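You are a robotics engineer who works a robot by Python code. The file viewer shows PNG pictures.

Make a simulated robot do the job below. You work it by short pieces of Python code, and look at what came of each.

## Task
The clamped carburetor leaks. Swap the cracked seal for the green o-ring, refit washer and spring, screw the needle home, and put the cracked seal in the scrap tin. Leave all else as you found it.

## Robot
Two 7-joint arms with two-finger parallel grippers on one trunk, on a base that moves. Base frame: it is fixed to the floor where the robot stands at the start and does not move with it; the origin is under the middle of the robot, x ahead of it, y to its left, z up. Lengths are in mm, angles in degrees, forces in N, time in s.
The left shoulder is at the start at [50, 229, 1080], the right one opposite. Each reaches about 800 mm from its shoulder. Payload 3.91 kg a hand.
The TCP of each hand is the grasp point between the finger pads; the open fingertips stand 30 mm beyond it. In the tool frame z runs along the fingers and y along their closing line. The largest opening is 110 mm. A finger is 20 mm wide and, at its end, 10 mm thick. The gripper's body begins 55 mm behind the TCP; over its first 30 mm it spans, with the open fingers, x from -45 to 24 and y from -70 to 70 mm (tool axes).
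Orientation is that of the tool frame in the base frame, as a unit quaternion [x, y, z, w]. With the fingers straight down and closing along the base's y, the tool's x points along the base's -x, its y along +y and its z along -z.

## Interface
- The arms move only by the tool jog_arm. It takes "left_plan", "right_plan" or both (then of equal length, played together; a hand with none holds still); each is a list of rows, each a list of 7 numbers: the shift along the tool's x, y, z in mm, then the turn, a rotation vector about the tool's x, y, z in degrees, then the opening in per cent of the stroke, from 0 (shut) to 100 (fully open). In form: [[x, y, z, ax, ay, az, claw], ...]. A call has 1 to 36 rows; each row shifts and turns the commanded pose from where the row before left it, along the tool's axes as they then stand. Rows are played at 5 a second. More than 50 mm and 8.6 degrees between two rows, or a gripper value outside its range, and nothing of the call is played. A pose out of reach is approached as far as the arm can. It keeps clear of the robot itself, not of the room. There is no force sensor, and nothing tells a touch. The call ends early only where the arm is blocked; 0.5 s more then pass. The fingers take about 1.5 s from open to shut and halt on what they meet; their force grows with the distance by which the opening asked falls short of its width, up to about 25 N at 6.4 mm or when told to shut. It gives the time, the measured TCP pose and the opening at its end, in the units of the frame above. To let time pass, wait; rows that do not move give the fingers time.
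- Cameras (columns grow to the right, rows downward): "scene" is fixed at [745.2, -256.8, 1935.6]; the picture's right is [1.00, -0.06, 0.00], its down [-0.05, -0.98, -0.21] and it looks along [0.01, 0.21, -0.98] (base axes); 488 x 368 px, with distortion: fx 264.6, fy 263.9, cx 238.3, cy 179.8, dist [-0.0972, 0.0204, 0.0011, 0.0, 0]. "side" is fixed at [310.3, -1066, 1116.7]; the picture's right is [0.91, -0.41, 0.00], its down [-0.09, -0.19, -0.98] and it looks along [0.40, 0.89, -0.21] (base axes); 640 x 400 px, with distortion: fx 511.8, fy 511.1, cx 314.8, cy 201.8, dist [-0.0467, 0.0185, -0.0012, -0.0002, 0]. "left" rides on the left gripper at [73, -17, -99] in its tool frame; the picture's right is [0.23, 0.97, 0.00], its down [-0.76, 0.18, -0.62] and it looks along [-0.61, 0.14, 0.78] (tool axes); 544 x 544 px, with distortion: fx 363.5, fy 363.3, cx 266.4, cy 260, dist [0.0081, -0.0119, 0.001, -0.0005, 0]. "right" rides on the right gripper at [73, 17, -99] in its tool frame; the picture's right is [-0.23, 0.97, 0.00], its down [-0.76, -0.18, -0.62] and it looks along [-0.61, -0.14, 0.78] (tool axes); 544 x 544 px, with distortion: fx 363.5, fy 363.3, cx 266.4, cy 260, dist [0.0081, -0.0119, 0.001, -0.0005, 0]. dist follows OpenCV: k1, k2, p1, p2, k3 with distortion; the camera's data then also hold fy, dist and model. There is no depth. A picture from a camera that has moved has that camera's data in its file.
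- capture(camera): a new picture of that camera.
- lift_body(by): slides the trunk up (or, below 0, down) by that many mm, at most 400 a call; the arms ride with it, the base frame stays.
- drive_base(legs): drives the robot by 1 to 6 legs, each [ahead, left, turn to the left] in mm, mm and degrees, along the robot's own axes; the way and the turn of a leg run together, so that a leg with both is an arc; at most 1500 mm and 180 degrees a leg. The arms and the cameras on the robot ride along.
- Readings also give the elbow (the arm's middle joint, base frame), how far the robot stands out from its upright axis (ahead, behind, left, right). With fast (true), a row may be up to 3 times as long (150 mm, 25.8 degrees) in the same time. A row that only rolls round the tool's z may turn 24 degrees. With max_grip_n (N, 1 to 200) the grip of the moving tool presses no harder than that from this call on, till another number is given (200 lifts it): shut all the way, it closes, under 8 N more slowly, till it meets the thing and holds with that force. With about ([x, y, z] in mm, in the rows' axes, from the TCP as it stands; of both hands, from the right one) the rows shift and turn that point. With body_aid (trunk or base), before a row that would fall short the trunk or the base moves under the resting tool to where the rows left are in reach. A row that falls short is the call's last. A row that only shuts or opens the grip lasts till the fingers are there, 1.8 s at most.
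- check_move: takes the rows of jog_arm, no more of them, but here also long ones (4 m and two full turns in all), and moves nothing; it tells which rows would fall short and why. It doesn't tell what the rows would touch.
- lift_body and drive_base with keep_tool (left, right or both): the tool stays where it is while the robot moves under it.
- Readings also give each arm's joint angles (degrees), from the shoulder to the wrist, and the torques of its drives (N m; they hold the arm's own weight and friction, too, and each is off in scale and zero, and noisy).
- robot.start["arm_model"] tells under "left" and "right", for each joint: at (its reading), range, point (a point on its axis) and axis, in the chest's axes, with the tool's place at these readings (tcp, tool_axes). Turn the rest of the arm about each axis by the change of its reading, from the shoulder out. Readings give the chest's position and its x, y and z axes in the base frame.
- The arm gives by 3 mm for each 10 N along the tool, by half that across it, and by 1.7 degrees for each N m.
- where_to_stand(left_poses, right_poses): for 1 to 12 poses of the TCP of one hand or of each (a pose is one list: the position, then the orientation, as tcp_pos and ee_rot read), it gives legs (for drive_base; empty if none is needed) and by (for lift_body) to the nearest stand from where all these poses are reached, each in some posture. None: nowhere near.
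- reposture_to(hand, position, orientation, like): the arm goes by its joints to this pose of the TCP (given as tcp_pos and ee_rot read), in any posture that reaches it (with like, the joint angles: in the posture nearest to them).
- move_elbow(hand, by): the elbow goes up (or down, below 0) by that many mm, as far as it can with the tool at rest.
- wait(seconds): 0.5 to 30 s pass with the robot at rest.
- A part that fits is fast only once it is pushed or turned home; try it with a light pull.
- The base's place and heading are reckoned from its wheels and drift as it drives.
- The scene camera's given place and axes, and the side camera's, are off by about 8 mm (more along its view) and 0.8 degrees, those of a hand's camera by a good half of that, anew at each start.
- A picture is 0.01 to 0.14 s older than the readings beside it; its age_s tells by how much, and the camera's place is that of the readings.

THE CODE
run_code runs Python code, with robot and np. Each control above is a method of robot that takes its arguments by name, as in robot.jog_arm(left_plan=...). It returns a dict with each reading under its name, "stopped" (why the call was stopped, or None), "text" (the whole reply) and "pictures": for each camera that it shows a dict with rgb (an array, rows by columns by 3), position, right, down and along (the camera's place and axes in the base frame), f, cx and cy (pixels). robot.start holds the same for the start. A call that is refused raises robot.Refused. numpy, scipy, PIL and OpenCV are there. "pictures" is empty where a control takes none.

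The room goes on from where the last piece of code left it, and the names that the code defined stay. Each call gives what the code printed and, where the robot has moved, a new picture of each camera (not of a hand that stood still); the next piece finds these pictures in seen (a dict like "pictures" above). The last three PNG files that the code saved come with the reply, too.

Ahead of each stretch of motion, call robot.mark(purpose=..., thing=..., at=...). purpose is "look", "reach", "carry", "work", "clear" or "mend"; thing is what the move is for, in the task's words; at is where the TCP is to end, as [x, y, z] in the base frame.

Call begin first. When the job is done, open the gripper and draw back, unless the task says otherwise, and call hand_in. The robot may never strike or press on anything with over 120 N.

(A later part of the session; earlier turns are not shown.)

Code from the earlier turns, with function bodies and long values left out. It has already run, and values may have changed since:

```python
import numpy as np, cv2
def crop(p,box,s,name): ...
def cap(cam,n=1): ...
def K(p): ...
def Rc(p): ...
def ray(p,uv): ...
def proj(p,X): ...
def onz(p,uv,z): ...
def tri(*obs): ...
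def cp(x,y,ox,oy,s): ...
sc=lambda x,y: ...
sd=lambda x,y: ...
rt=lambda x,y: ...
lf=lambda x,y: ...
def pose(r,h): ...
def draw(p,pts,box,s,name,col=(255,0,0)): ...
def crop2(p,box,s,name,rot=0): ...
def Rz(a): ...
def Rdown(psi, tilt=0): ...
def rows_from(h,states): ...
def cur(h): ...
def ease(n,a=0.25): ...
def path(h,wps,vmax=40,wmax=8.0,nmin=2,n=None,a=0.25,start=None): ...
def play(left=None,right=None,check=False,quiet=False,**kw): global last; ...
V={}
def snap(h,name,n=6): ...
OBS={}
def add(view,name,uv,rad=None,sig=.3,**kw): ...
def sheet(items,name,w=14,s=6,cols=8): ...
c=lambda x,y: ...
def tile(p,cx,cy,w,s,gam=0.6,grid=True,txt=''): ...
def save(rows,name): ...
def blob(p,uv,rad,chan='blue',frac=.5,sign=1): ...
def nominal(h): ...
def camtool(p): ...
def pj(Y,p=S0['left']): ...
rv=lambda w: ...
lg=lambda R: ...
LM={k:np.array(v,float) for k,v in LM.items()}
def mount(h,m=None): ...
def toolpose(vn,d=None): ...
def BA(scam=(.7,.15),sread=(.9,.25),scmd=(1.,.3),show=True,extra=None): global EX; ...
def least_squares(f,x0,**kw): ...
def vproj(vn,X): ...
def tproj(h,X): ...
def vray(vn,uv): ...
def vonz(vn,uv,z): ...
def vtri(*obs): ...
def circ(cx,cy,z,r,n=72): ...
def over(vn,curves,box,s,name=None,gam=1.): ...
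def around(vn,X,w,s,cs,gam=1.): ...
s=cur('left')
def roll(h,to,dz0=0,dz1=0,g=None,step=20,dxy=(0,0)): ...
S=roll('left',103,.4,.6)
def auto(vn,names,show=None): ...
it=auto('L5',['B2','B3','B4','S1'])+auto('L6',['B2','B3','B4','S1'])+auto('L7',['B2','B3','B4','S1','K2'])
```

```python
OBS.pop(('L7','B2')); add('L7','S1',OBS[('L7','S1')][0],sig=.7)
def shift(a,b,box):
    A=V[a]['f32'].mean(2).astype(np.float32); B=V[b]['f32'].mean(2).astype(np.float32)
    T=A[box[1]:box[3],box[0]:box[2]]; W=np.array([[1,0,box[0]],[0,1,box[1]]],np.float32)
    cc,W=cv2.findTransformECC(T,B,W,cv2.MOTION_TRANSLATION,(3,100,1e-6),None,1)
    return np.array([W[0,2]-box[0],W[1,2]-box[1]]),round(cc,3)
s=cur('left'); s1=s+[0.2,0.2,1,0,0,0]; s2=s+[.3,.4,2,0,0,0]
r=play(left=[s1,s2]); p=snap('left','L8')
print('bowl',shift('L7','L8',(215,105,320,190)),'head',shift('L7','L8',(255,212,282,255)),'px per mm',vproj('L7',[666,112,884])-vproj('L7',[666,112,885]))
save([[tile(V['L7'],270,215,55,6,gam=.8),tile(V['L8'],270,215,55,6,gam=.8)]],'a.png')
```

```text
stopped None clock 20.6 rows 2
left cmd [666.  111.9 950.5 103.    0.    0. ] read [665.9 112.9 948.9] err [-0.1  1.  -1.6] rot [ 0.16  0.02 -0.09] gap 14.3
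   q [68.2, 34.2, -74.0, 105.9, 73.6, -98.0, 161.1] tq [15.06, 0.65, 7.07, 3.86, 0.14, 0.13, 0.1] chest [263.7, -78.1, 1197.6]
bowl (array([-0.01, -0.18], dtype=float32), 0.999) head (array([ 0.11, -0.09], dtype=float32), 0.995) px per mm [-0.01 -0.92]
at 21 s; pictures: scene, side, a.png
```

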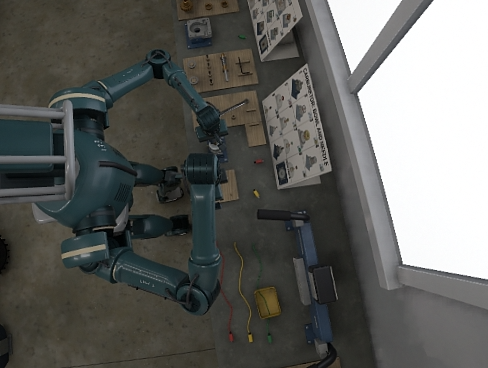

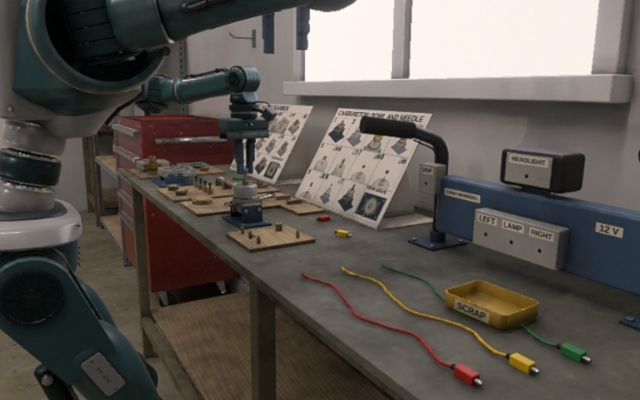

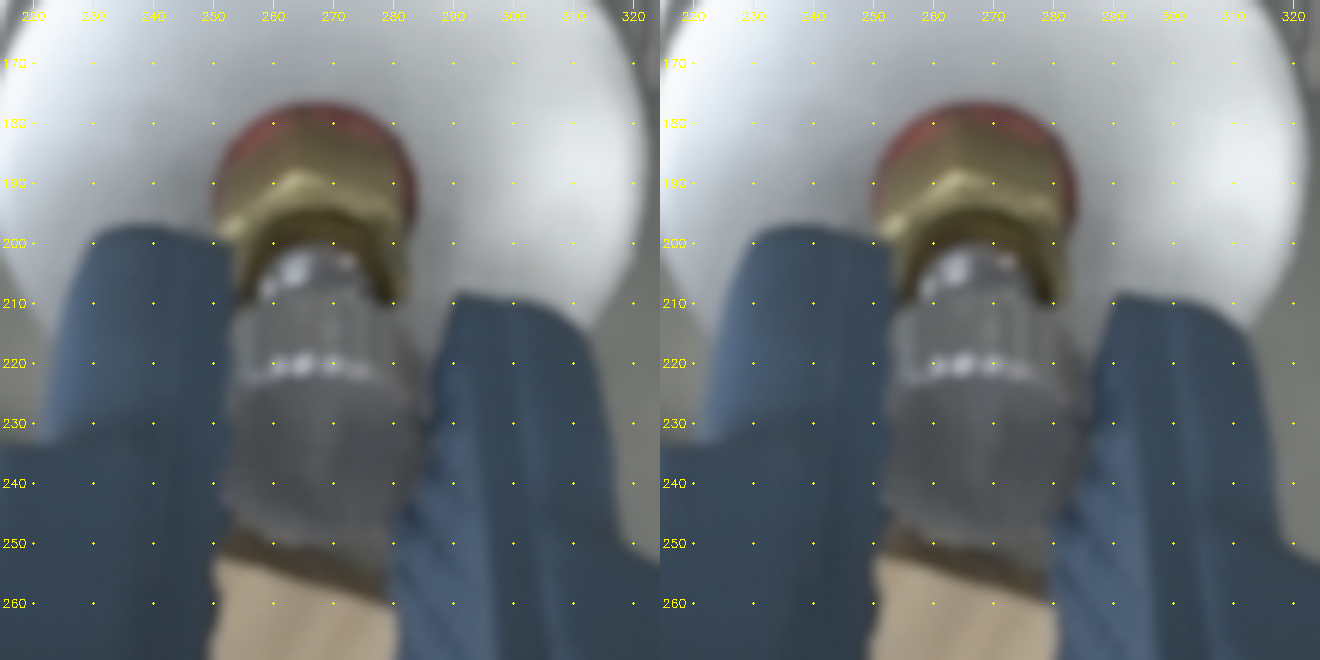

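```python
TURN=325
s=cur('left'); a=s+[0,0,-2,0,0,0]; b=a.copy(); b[5]=24
r=play(left=[a,b],quiet=True)
r=play(left=roll('left',-225,step=23,dxy=(0,.2)))
p=snap('left','L9')
s=cur('left'); s[5]=0
r=play(left=[s],quiet=True); p=snap('left','L10')
r=play(left=roll('left',105,.6,2.4)); TURN+=330
p=snap('left','L11')
save([[tile(V[k],270,215,45,5,gam=.8,txt=k) for k in ['L5','L9','L10']],[tile(V[k],270,215,45,5,gam=.8,txt=k) for k in ['L6','L8','L11']]],'a.png')
print('bowl',shift('L8','L11',(235,120,300,190)),'head',shift('L8','L11',(255,212,282,255)))
print('bowl',shift('L6','L10',(235,120,300,190)),'head',shift('L6','L10',(255,212,282,255)))
```

```text
stopped None clock 25.3 rows 18
left cmd [ 666.   112.1  948.5 -225.     0.    24. ] read [665.9 112.9 949.3] err [-0.1  0.8  0.8] rot [ 0.11 -0.04 -0.03] gap 26.2
   q [82.9, 35.6, -92.1, 105.8, 82.7, -85.7, -164.4] tq [13.56, 0.45, 5.9, 2.28, -0.1, 0.26, 0.1] chest [262.7, -78.3, 1197.4]
stopped None clock 30.3 rows 20
left cmd [666.  112.1 951.5 105.    0.    0. ] read [665.4 111.8 950.3] err [-0.6 -0.3 -1.2] rot [ 0.09 -0.07  0.11] gap 14.3
   q [68.2, 34.2, -74.1, 105.9, 73.6, -97.9, 163.3] tq [14.42, 0.13, 7.3, 3.2, -0.16, 0.06, 0.16] chest [262.4, -78.2, 1199.3]
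bowl (array([-0.07, -0.61], dtype=float32), 0.998) head (array([ 0.27, -0.29], dtype=float32), 0.958)
bowl (array([ 0.16, -0.47], dtype=float32), 0.997) head (array([-0.7 , -0.29], dtype=float32), 0.98)
at 30 s; pictures: scene, side, a.png
```

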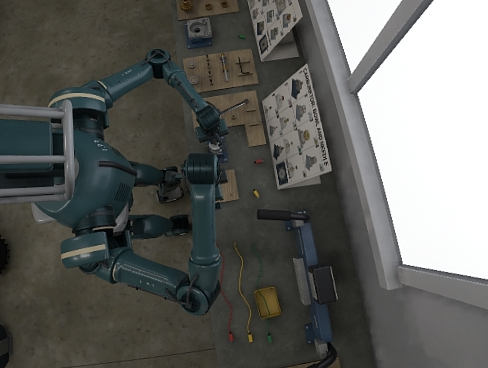

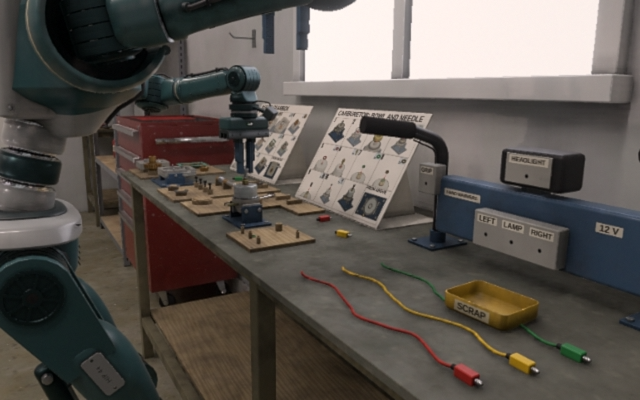

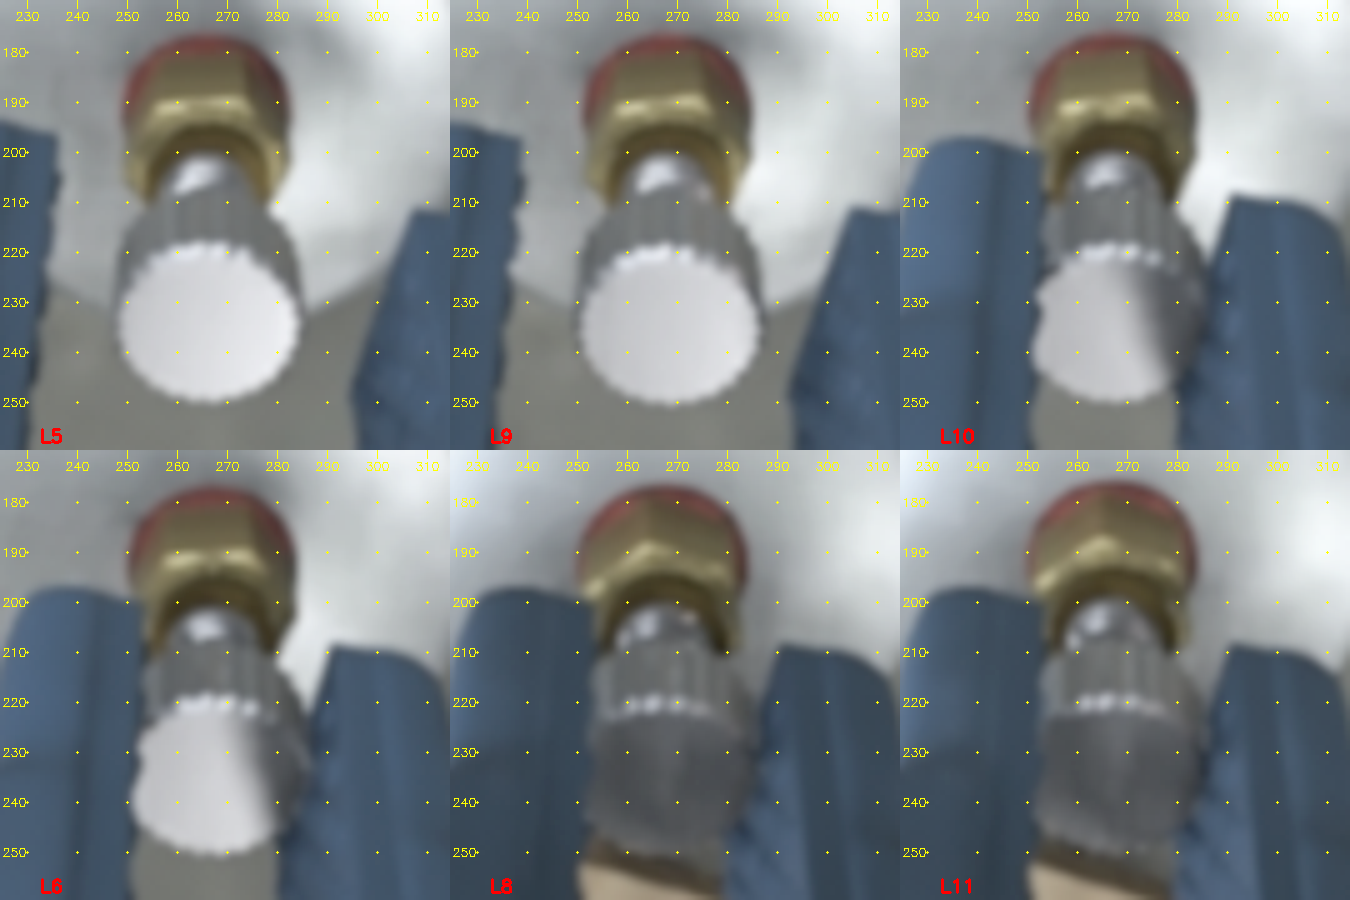

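```python
def stroke_out(z,n):
    global TURN
    s=cur('left'); a=s.copy(); a[2]=z; b=a.copy(); b[5]=24
    play(left=[a,b],quiet=True)
    play(left=roll('left',-225,step=23),quiet=True); snap('left',f'L{n}')
    s=cur('left'); s[5]=0
    play(left=[s],quiet=True)
    play(left=roll('left',105,.6,2.2)); TURN+=330
    snap('left',f'L{n+1}')
stroke_out(948.9,12)
save([[tile(V[k],270,215,45,6,gam=.8,txt=k) for k in ['L9','L12']],[tile(V[k],270,215,45,6,gam=.8,txt=k) for k in ['L11','L13']]],'a.png')
print('bowl',shift('L11','L13',(235,120,300,190)),'head',shift('L11','L13',(255,212,282,255)))
```

```text
stopped None clock 40.1 rows 20
left cmd [666.  112.1 951.7 105.    0.    0. ] read [666.4 112.7 950.6] err [ 0.4  0.6 -1.1] rot [ 0.16  0.02 -0.21] gap 14.5
   q [69.4, 34.4, -74.9, 106.0, 74.5, -97.5, 163.3] tq [14.31, 0.73, 7.21, 3.4, -0.22, 0.08, 0.16] chest [263.8, -77.4, 1196.7]
bowl (array([ 0.05, -0.37], dtype=float32), 0.999) head (array([0.25, 0.34], dtype=float32), 0.973)
at 40 s; pictures: scene, side, a.png
```

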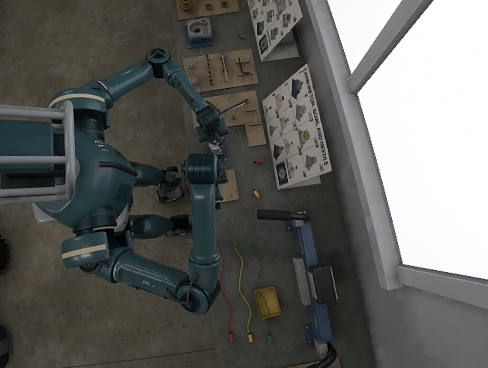

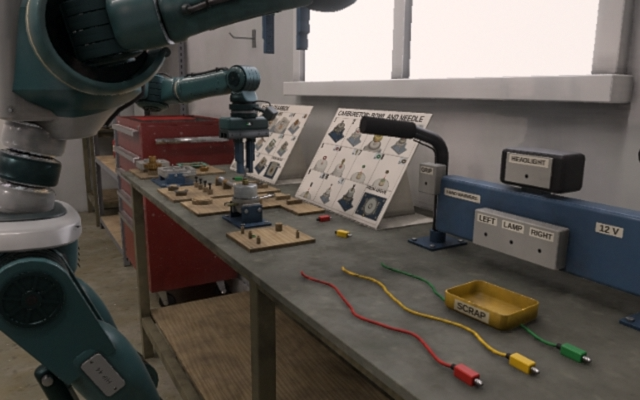

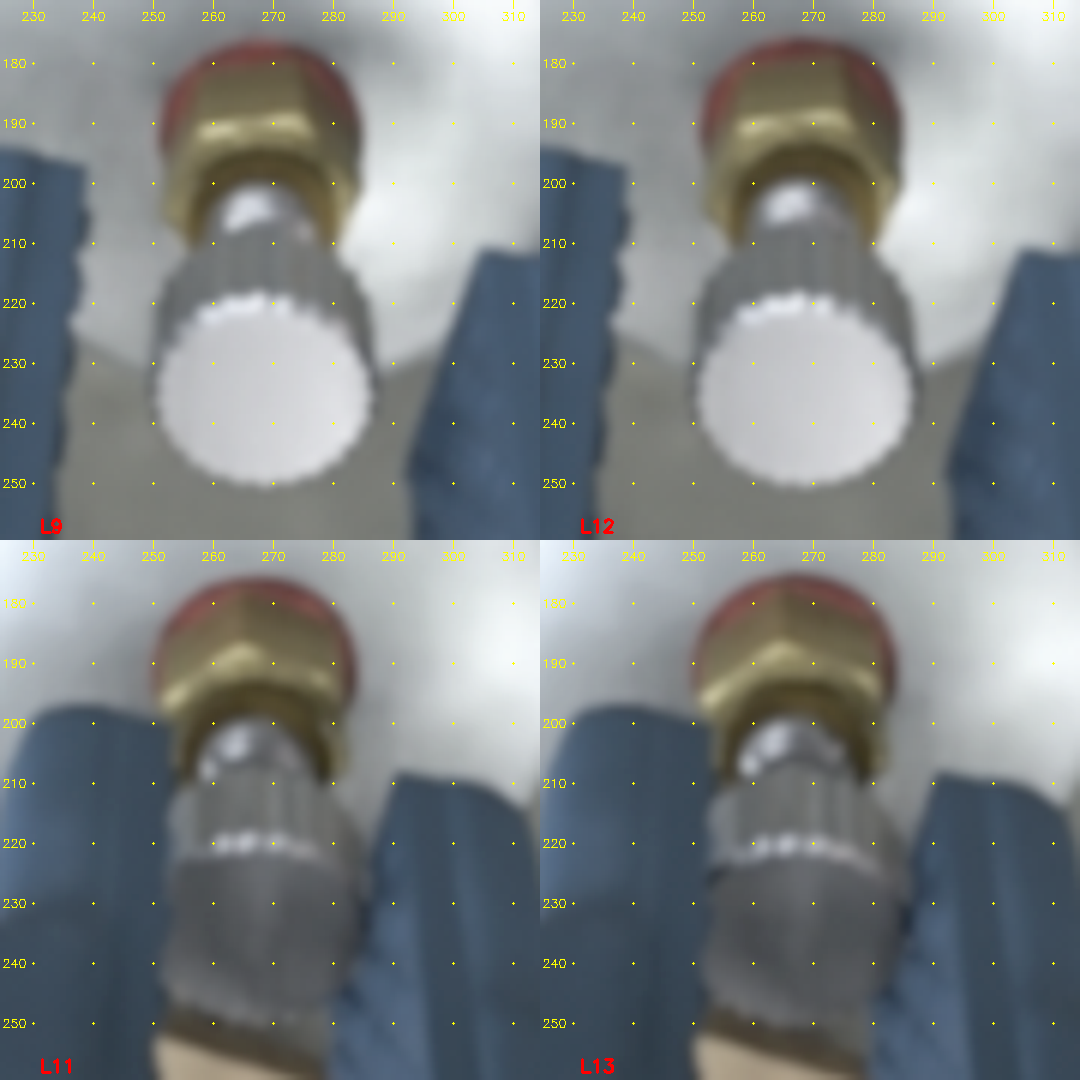

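```python
stroke_out(949.5,14)
save([[tile(V[k],270,215,45,6,gam=.8,txt=k) for k in ['L12','L14']],[tile(V[k],270,215,45,6,gam=.8,txt=k) for k in ['L13','L15']]],'a.png')
print('bowl',shift('L13','L15',(235,120,300,190)),'head',shift('L13','L15',(255,212,282,255)))
```

```text
stopped None clock 49.9 rows 20
left cmd [666.  112.1 952.3 105.    0.    0. ] read [665.5 112.4 951.5] err [-0.5  0.3 -0.8] rot [ 0.07  0.09 -0.62] gap 14.4
   q [73.0, 34.9, -78.3, 106.1, 77.1, -95.6, 163.8] tq [14.56, 0.16, 7.37, 2.54, -0.13, 0.08, 0.18] chest [263.1, -78.2, 1190.5]
bowl (array([-0.12, -0.31], dtype=float32), 0.999) head (array([0.38, 0.17], dtype=float32), 0.957)
at 50 s; pictures: scene, side, a.png
```

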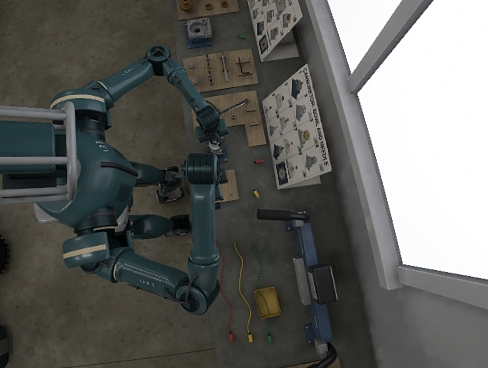

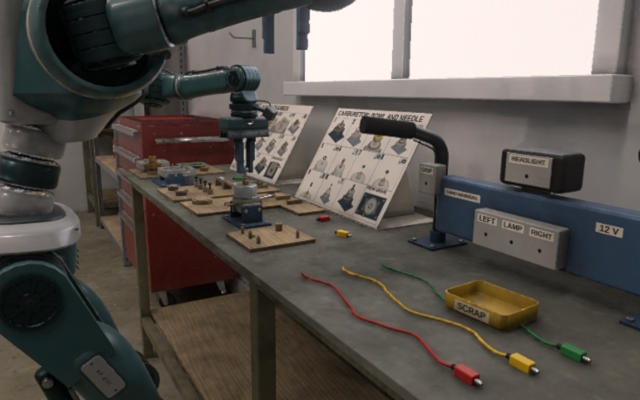

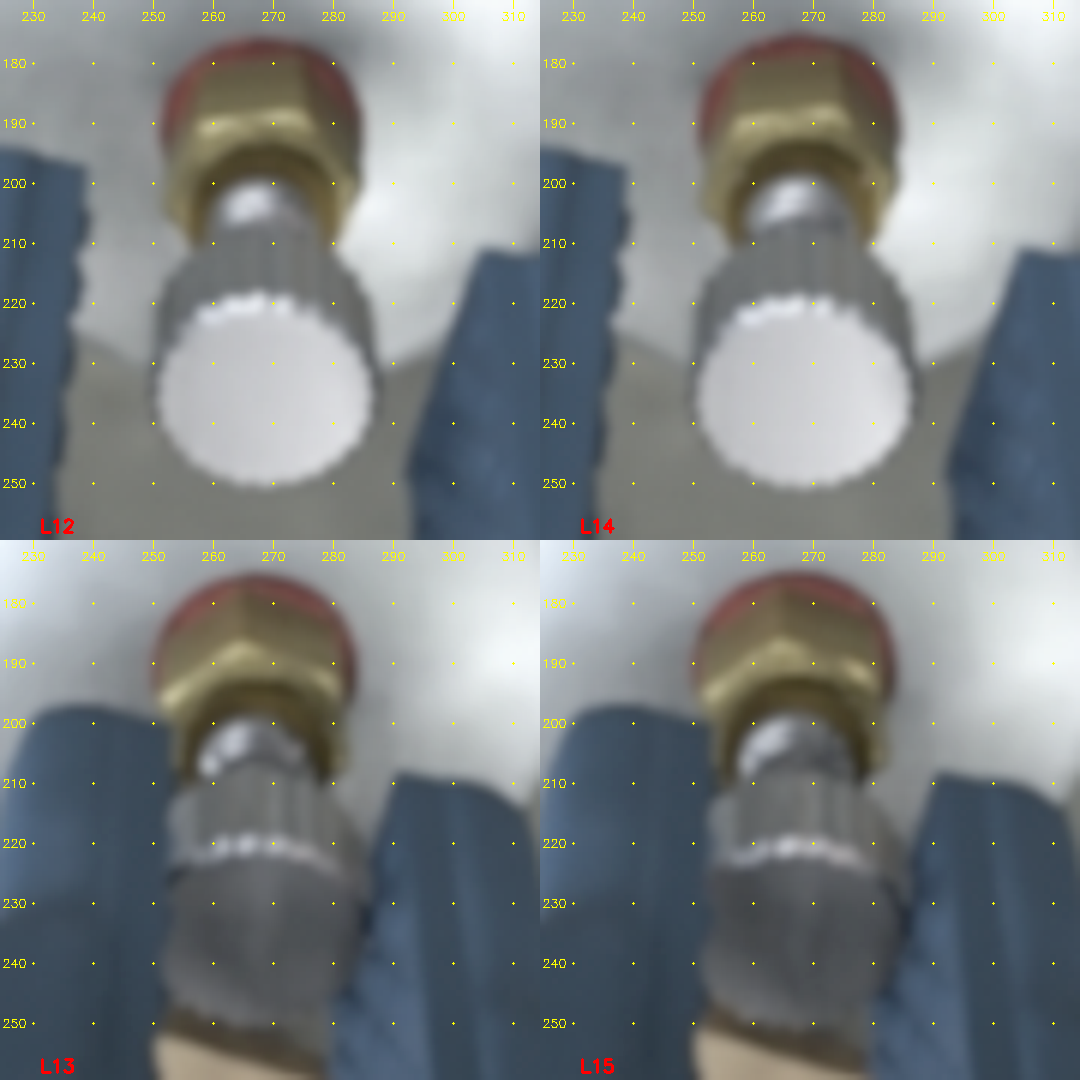

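```python
stroke_out(949.9,16)
save([[tile(V[k],270,215,45,6,gam=.8,txt=k) for k in ['L14','L16']],[tile(V[k],270,215,45,6,gam=.8,txt=k) for k in ['L15','L17']]],'a.png')
print('bowl',shift('L15','L17',(235,120,300,190)),'head',shift('L15','L17',(255,212,282,255)))
for a,b in [('L9','L12'),('L12','L14'),('L14','L16')]: print(shift(a,b,(245,170,292,196)),shift(a,b,(246,214,290,254)))
```

```text
stopped None clock 59.6 rows 20
left cmd [666.  112.1 952.7 105.    0.    0. ] read [665.7 112.9 953.6] err [-0.3  0.8  0.9] rot [-0.04  0.32 -0.78] gap 14.5
   q [73.1, 35.0, -78.4, 105.9, 77.4, -95.4, 163.4] tq [12.66, 0.2, 5.96, 2.45, -0.13, 0.22, 0.1] chest [262.8, -78.4, 1192.2]
bowl (array([ 0.5 , -1.42], dtype=float32), 0.998) head (array([0.73, 0.63], dtype=float32), 0.931)
(array([ 0.15, -0.66], dtype=float32), 0.995) (array([0.15, 0.08], dtype=float32), 0.998)
(array([-0.53, -0.44], dtype=float32), 0.996) (array([-0.19,  0.31], dtype=float32), 0.998)
(array([-0.44,  0.08], dtype=float32), 0.997) (array([-0.59,  1.09], dtype=float32), 0.997)
at 60 s; pictures: scene, side, a.png
```

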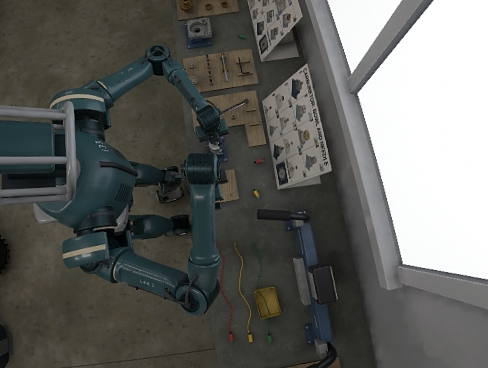

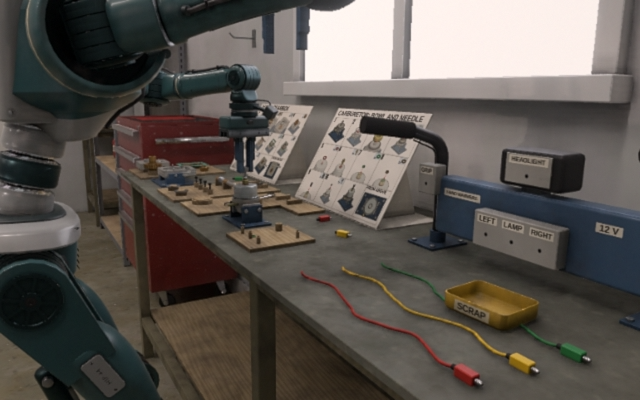

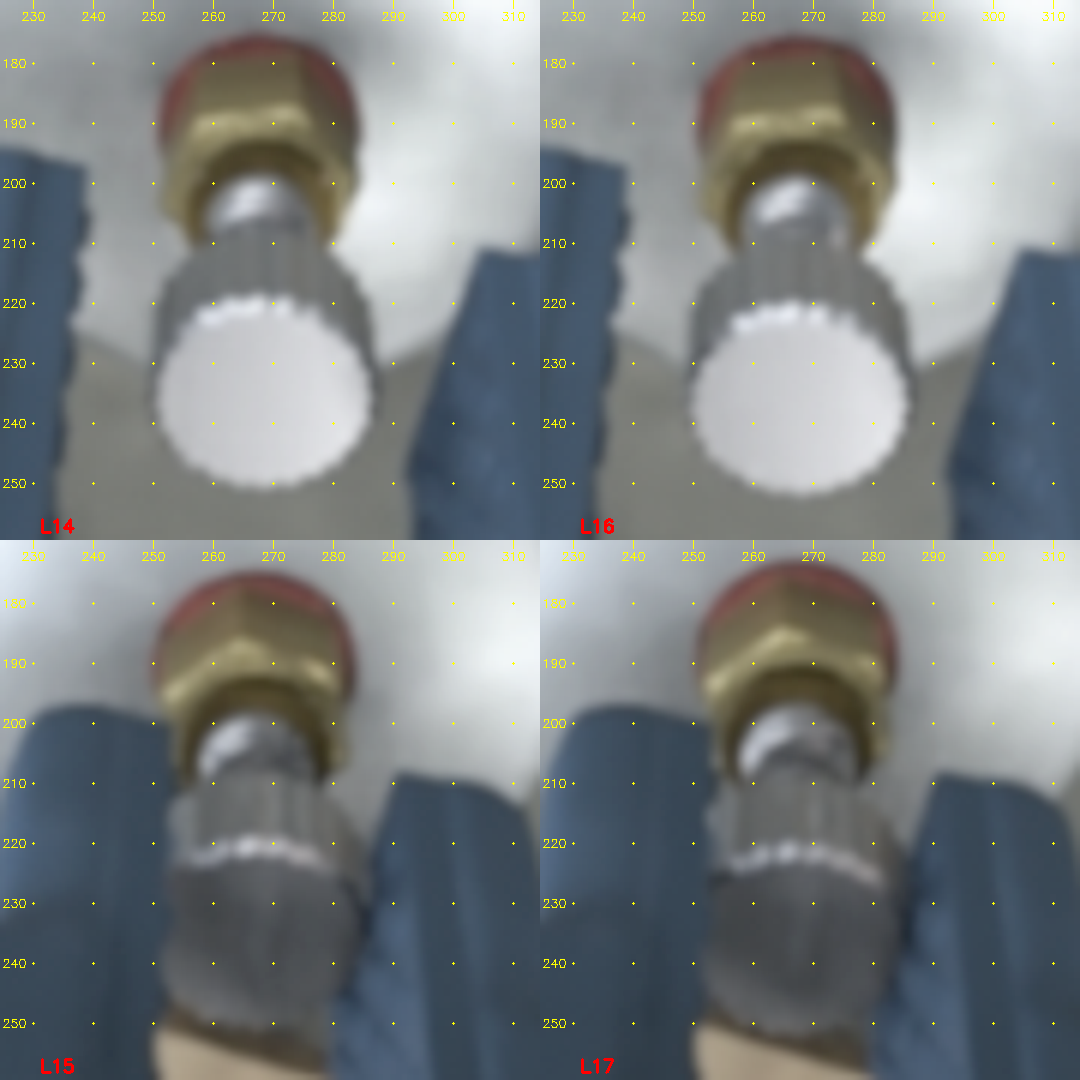

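```python
robot.mark(purpose="carry",thing="needle",at=[666,112.1,1000])
r=play(left=path('left',[[666,112.1,972,105,0,0]],vmax=4)); snap('left','L18')
save([[tile(V[k],270,200,55,6,gam=.8,txt=k) for k in ['L17','L18']]],'a.png')
```

```text
stopped None clock 61.4 rows 7
left cmd [666.  112.1 972.  105.    0.    0. ] read [665.3 112.3 974. ] err [-0.7  0.2  2. ] rot [-0.02  0.16 -0.21] gap 14.5
   q [74.7, 35.0, -76.8, 106.6, 79.4, -97.6, 164.3] tq [13.57, 0.14, 5.97, 2.67, -0.02, 0.21, 0.1] chest [262.8, -78.4, 1192.2]
at 61 s; pictures: scene, left, side, a.png
```

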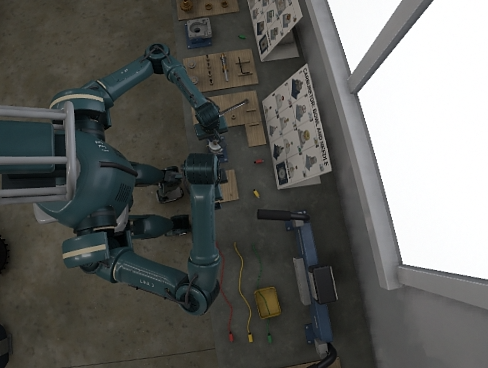

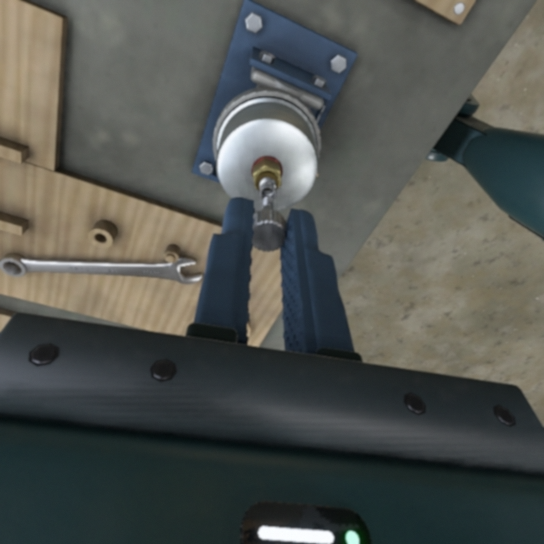

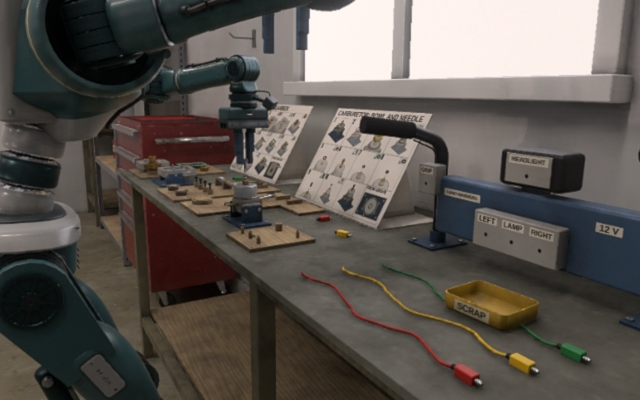

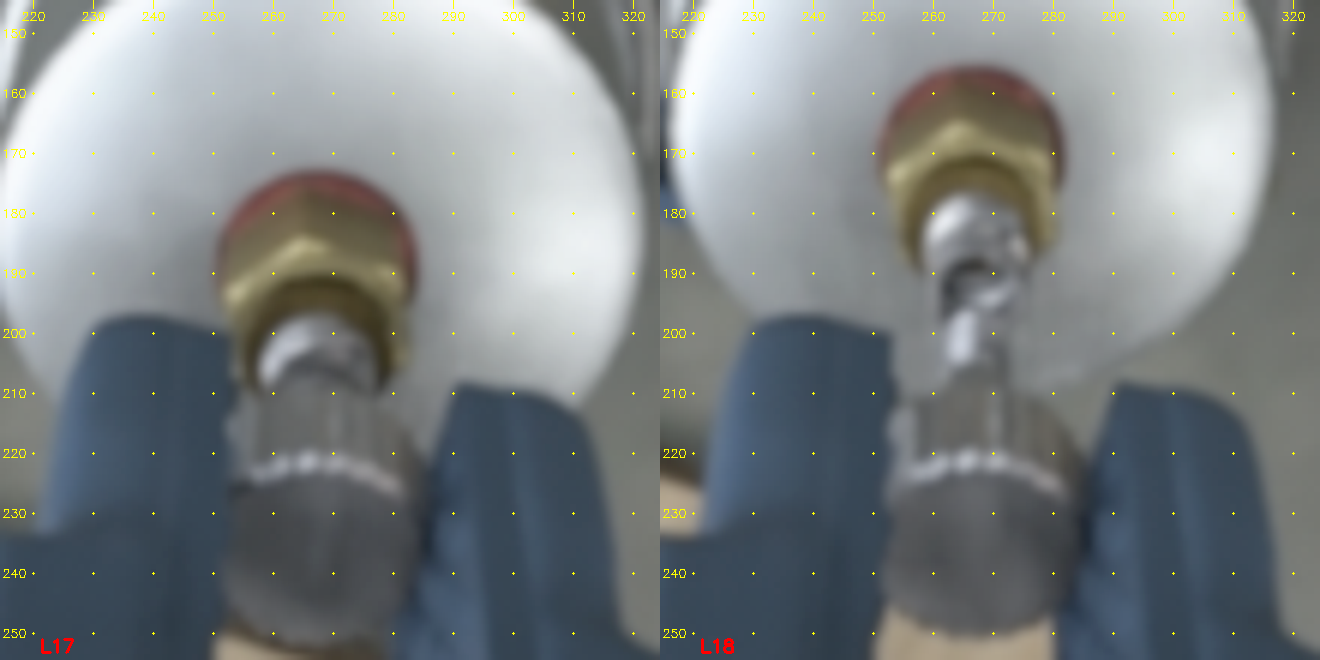

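```python
r=play(left=path('left',[[666,112.1,1002,105,0,0]],vmax=5)); snap('left','L19',10)
save([[tile(V[k],268,185,48,7,gam=.8,txt=k) for k in ['L18','L19']]],'a.png')
S2={k:cap(k,8) for k in ['side','right']}
save([[tile(S2['side'],245,170,25,12,gam=.7),tile(S2['right'],512,47,25,12,gam=.8)]],'b.png')
```

```text
stopped None clock 63.3 rows 8
left cmd [ 666.   112.1 1002.   105.     0.     0. ] read [ 666.   112.1 1002.8] err [0.  0.  0.8] rot [-0.02  0.16 -0.21] gap 14.5
   q [77.4, 34.6, -74.6, 106.7, 82.5, -100.7, 164.9] tq [13.58, 0.68, 6.06, 2.36, -0.02, 0.22, 0.11] chest [262.8, -78.4, 1192.2]
at 63 s; pictures: scene, left, side, a.png, b.png
```

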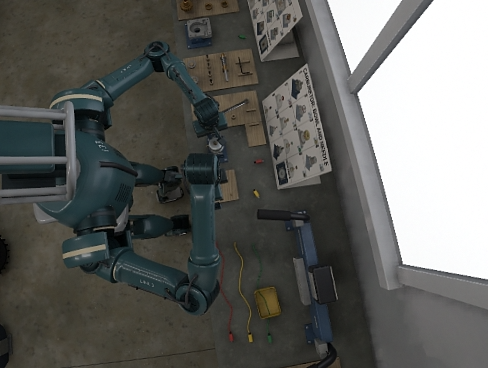

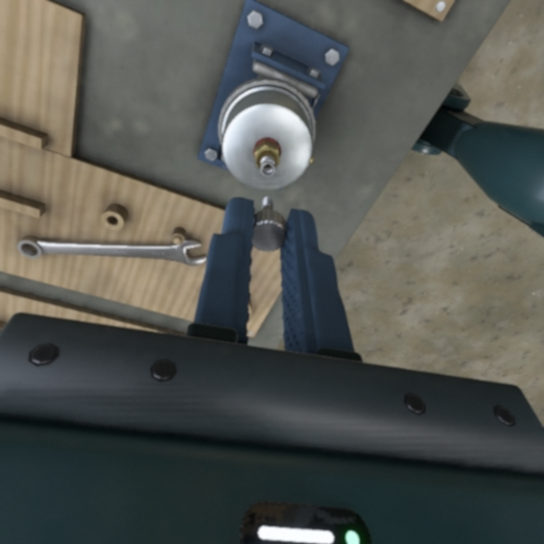

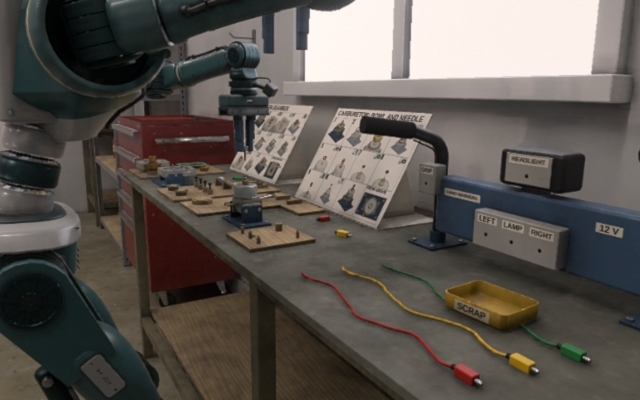

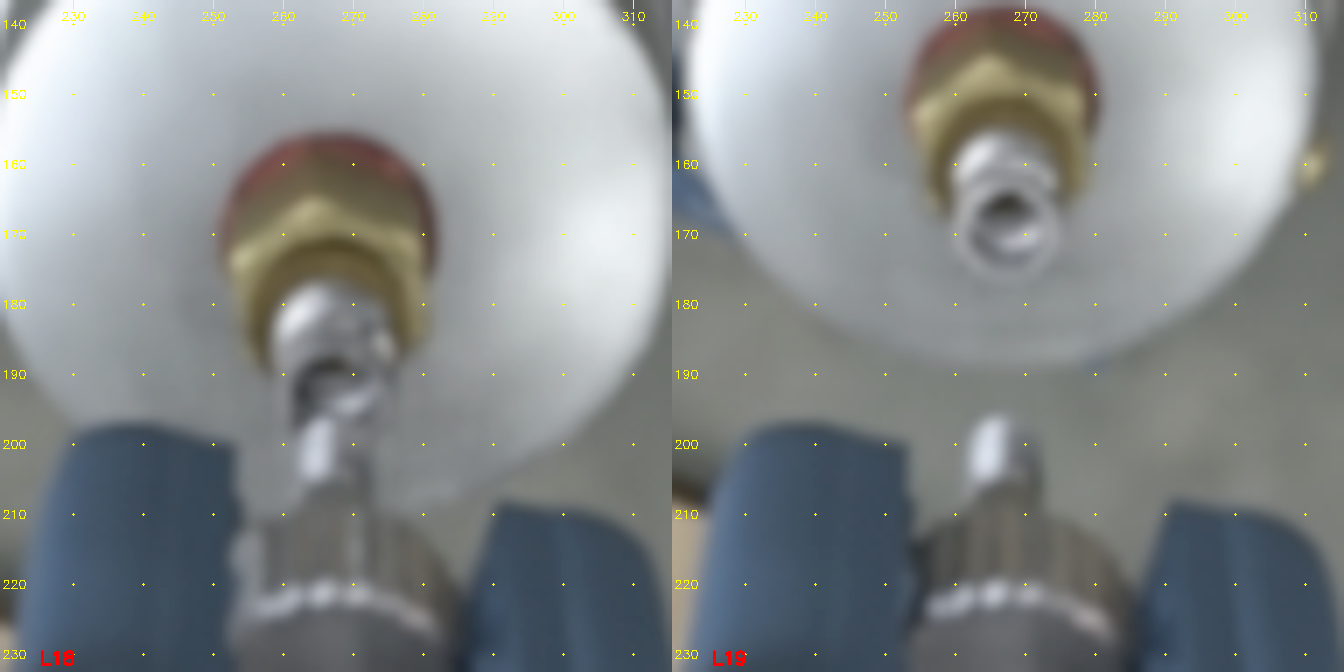

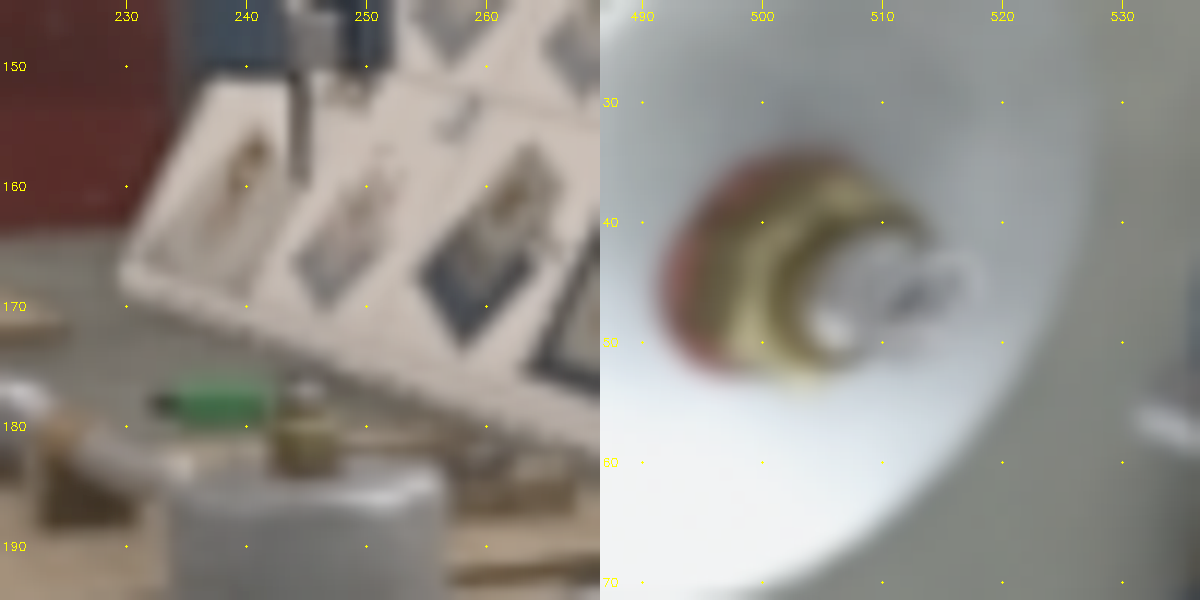

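```python
it=auto('L18',['B2','B3','B4','S1','K2'])+auto('L19',['B2','B3','B4','S1','K2'])
BA(show=False)
for v in ['L18','L19']: print(v,toolpose(v)[0],V[v]['cmd'])
N=LM['N']; print(N)
cs=[circ(N[0],N[1],917,4.3),circ(N[0],N[1],905,6),circ(N[0],N[1],889.5,8.3)]
save([[around('L18',[N[0],N[1],905],28,12,cs),around('L19',[N[0],N[1],905],28,12,cs)]],'a.png')
save([[tile(V['L4'],500,70,44,7),tile(V['L6'],500,80,44,7)],[tile(V['L3'],440,228,44,7),tile(V['R0'],345,265,44,7)]],'b.png')
print('G',LM['G'])
T=np.array([N[0],N[1],905.])
def obs_pose(uv,D,psi,tilt):
    p=V['L19']; x=cv2.undistortPoints(np.array([[uv]],float),K(p),np.array(p['dist'],float))[0,0]
    tc,M=mount('left'); d=M.T@np.array([x[0],x[1],1]); d/=np.linalg.norm(d); R=Rdown(psi,tilt)
    t=T-R@(tc+D*d); w=-R@d
    print('tcp',t,'cam',t+R@tc,'azim',np.degrees(np.arctan2(w[1],w[0])).round(),'elev',np.degrees(np.arcsin(w[2])).round())
    for nm,q in [('tip',[0,0,53]),('body-',[-45,-70,-55]),('body0',[-45,0,-55]),('body+',[-45,70,-55]),('wrist',[0,0,-190])]:
        X=t+R@np.array(q,float); print('  ',nm,X,'in right tool',Rdown(70).T@(X-(T+[0,0,30])))
    return t
obs_pose((140,270),255,-70,35); obs_pose((410,300),255,-120,35)
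```

```text
cost 44.88723834893548 mountL [ 9.96 -2.82 -3.99 -0.03  0.14  0.02] [0.43 0.26 0.63 0.07 0.09 0.09] 
mountR [ 2.01  1.04 -5.11  0.58  0.55 -0.42] [0.42 0.42 0.65 0.12 0.12 0.1 ] 
EX [ 9.67 30.12  0.69 -1.27 -1.81  0.03] [0.12 0.5  0.13 0.97 1.64 0.13]
L18 [665.54 112.45 972.47] [666.  112.1 972.  105.    0.    0. ]
L19 [ 666.15  111.92 1001.78] [ 666.   112.1 1002.   105.     0.     0. ]
[665.89 111.71 926.96]
G [631.81 -51.8  807.52]
tcp [687.41 245.1  921.91] cam [625.21 357.66 958.68] azim 99.0 elev 12.0
   tip [697.81 216.54 878.5 ] in right tool [-109.42    5.86   56.5 ]
   body- [623.45 216.17 992.78] in right tool [-83.64  75.6  -57.78]
   body0 [689.23 240.11 992.78] in right tool [-128.63   21.98  -57.78]
   body+ [755.01 264.05 992.78] in right tool [-173.63  -31.64  -57.78]
   wrist [ 650.14  347.51 1077.55] in right tool [-216.19   95.45 -142.55]
tcp [614.2  240.22 925.15] cam [660.44 360.22 961.91] azim 91.0 elev 13.0
   tip [599.   213.9  881.73] in right tool [-73.14  97.8   53.27]
   body- [550.92 270.62 996.01] in right tool [-110.    162.38  -61.01]
   body0 [611.54 235.62 996.01] in right tool [-97.85  93.45 -61.01]
   body+ [672.16 200.62 996.01] in right tool [-85.69  24.51 -61.01]
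   wrist [ 668.69  334.6  1080.78] in right tool [-210.4    73.6  -145.78]
at 63 s; pictures: a.png, b.png
```

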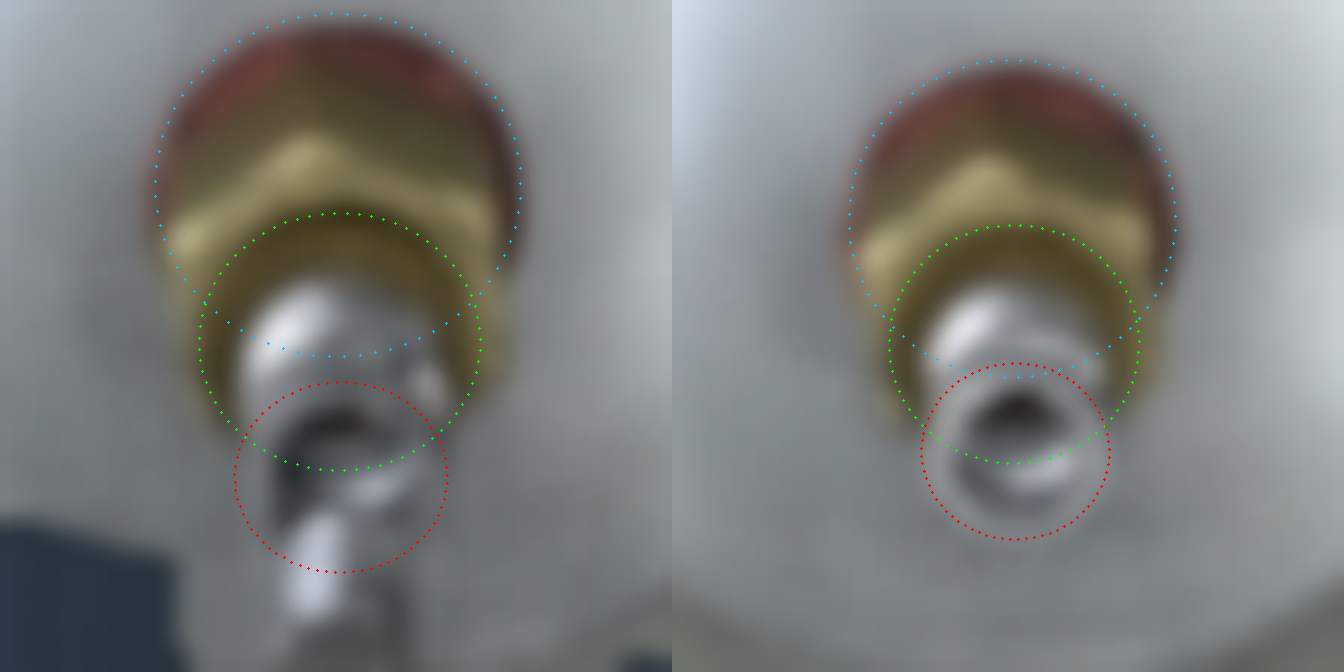

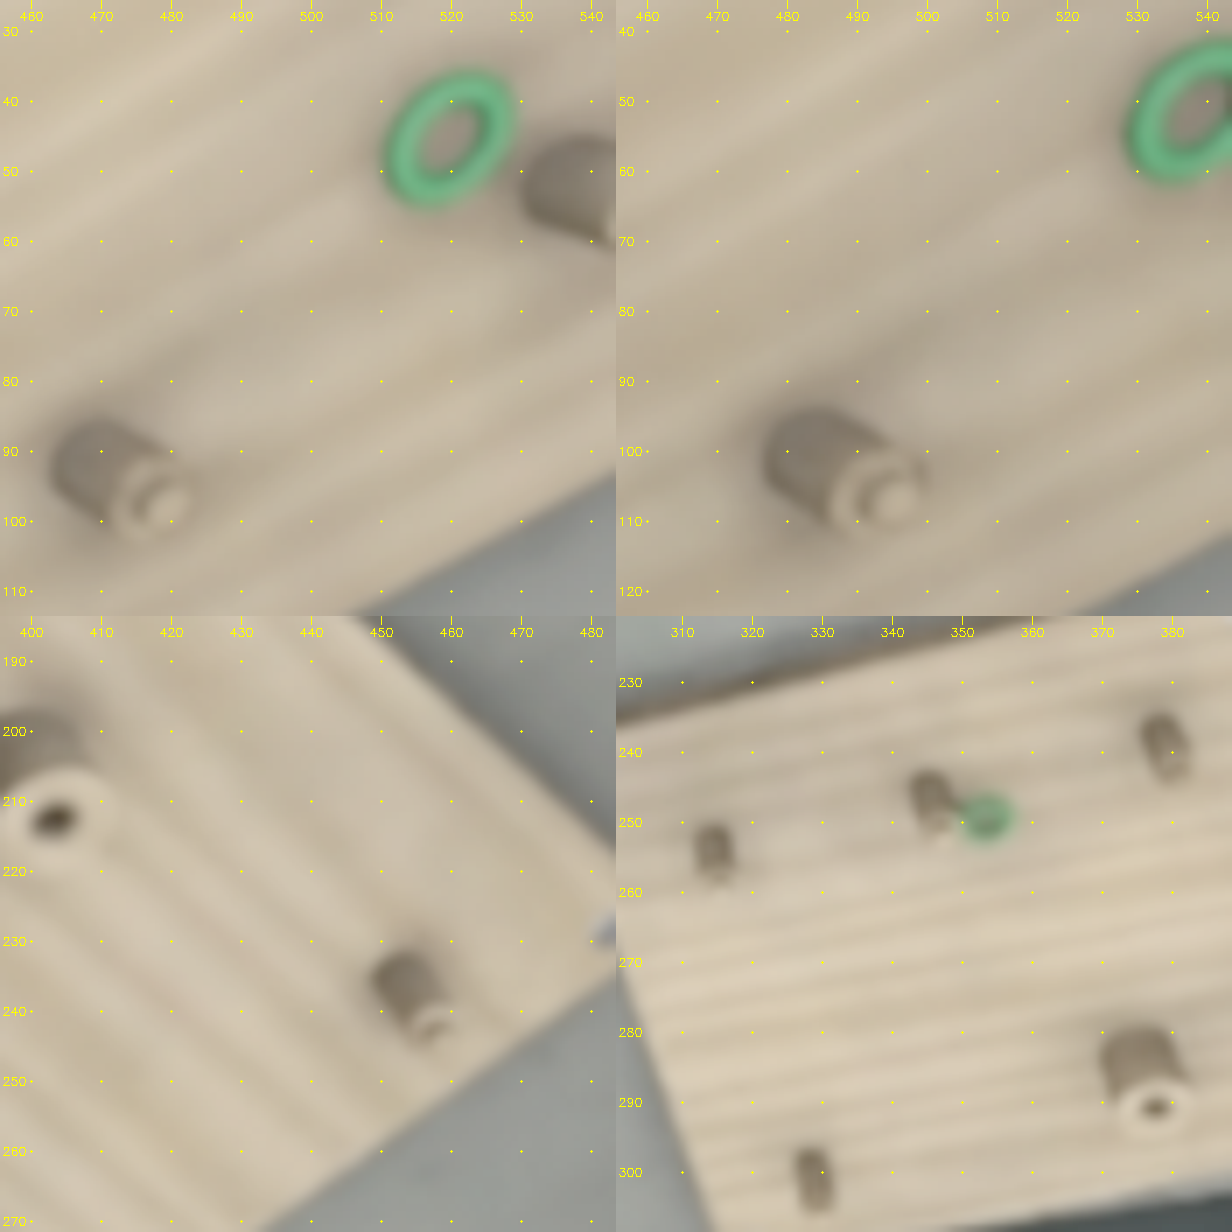

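```python
t=obs_pose((140,270),262,-70,35)
robot.mark(purpose="carry",thing="needle",at=[float(x) for x in t.round()])
SL=path('left',[[674,205,995,15,10,0],list(t)+[-70,35,0]])
n=len(SL); print(n)
SR=np.vstack([[cur('right')]*8,path('right',[[648,-45,1015,45,0,55]],n=n-8)])
play(left=SL,right=SR,check=True)
def boxpts(s):
    R=Rdown(s[3],s[4]); P=[]
    for x in np.linspace(-50,30,4):
        for y in np.linspace(-80,80,7):
            for z in (-55,-85): P.append([x,y,z])
    for z in (-110,-150,-190,-230):
        for a in range(0,360,30): P.append([50*np.cos(np.radians(a)),50*np.sin(np.radians(a)),z])
    for y in (-45,0,45):
        for x in (60,110):
            for z in (-80,-130): P.append([x,y,z])
    g=s[5]*.55+12
    for y in (-g,0,g):
        for z in (-30,0,30,53): P.append([0,y,z])
    return np.array(P,float)@R.T+s[:3]
from scipy.spatial.distance import cdist
def clear(SL,SR): return np.array([cdist(boxpts(a),boxpts(b)).min() for a,b in zip(SL,SR)]).round()
print(clear(SL,SR))
```

```text
tcp [686.3  251.85 923.39] cam [624.1  364.41 960.15] azim 99.0 elev 12.0
   tip [696.69 223.29 879.97] in right tool [-115.38    9.21   55.03]
   body- [622.33 222.92 994.25] in right tool [-89.6   78.96 -59.25]
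   body0 [688.11 246.86 994.25] in right tool [-134.59   25.34  -59.25]
   body+ [753.89 270.8  994.25] in right tool [-179.59  -28.29  -59.25]
   wrist [ 649.02  354.26 1079.02] in right tool [-222.15   98.81 -144.02]
30
30 rows every row is in reach
[ 63.  66.  71.  78.  82.  88.  92.  95. 102. 112. 125. 140. 157. 160. 162. 167. 173. 168. 162. 159. 159. 163. 168. 174. 177. 179. 181. 183. 184. 184.]
at 63 s; pictures: scene, side
```

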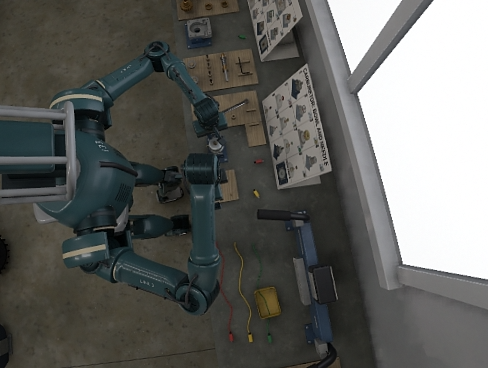

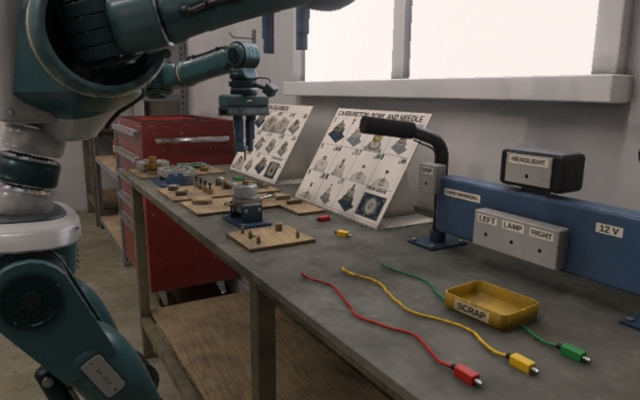

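```python
r=play(left=SL,right=SR)
snap('left','L20',12); snap('right','R2',10)
u,v=vproj('L20',T).round().astype(int); print(u,v)
crop2(V['L20'],(u-45,v-40,u+45,v+40),13,'a.png',180)
draw(V['R2'],[vproj('R2',X) for X in LM.values()],(0,0,544,360),2.6,'b.png')
```

```text
stopped None clock 69.7 rows 30
left cmd [686.3  251.85 923.39 -70.    35.     0.  ] read [686.9 250.7 923.1] err [ 0.6  -1.15 -0.29] rot [-0.05  0.29 -0.37] gap 14.5
   q [62.3, 63.0, -74.0, 95.0, 106.7, -61.2, -58.5] tq [11.5, 3.51, 6.01, 2.96, 0.28, 0.6, 0.15] chest [262.7, -78.4, 1192.6]
right cmd [ 648.  -45. 1015.   45.    0.   55.] read [ 647.6  -44.2 1014.3] err [-0.4  0.8 -0.7] rot [-0.04  0.11  0.18] gap 61.2
   q [94.8, 22.7, -93.0, 108.4, -86.1, 87.5, -129.6] tq [13.68, -0.22, 5.61, 0.33, 0.02, 0.31, 0.11] chest [262.7, -78.4, 1192.6]
140 271
at 70 s; pictures: scene, right, left, side, a.png, b.png
```

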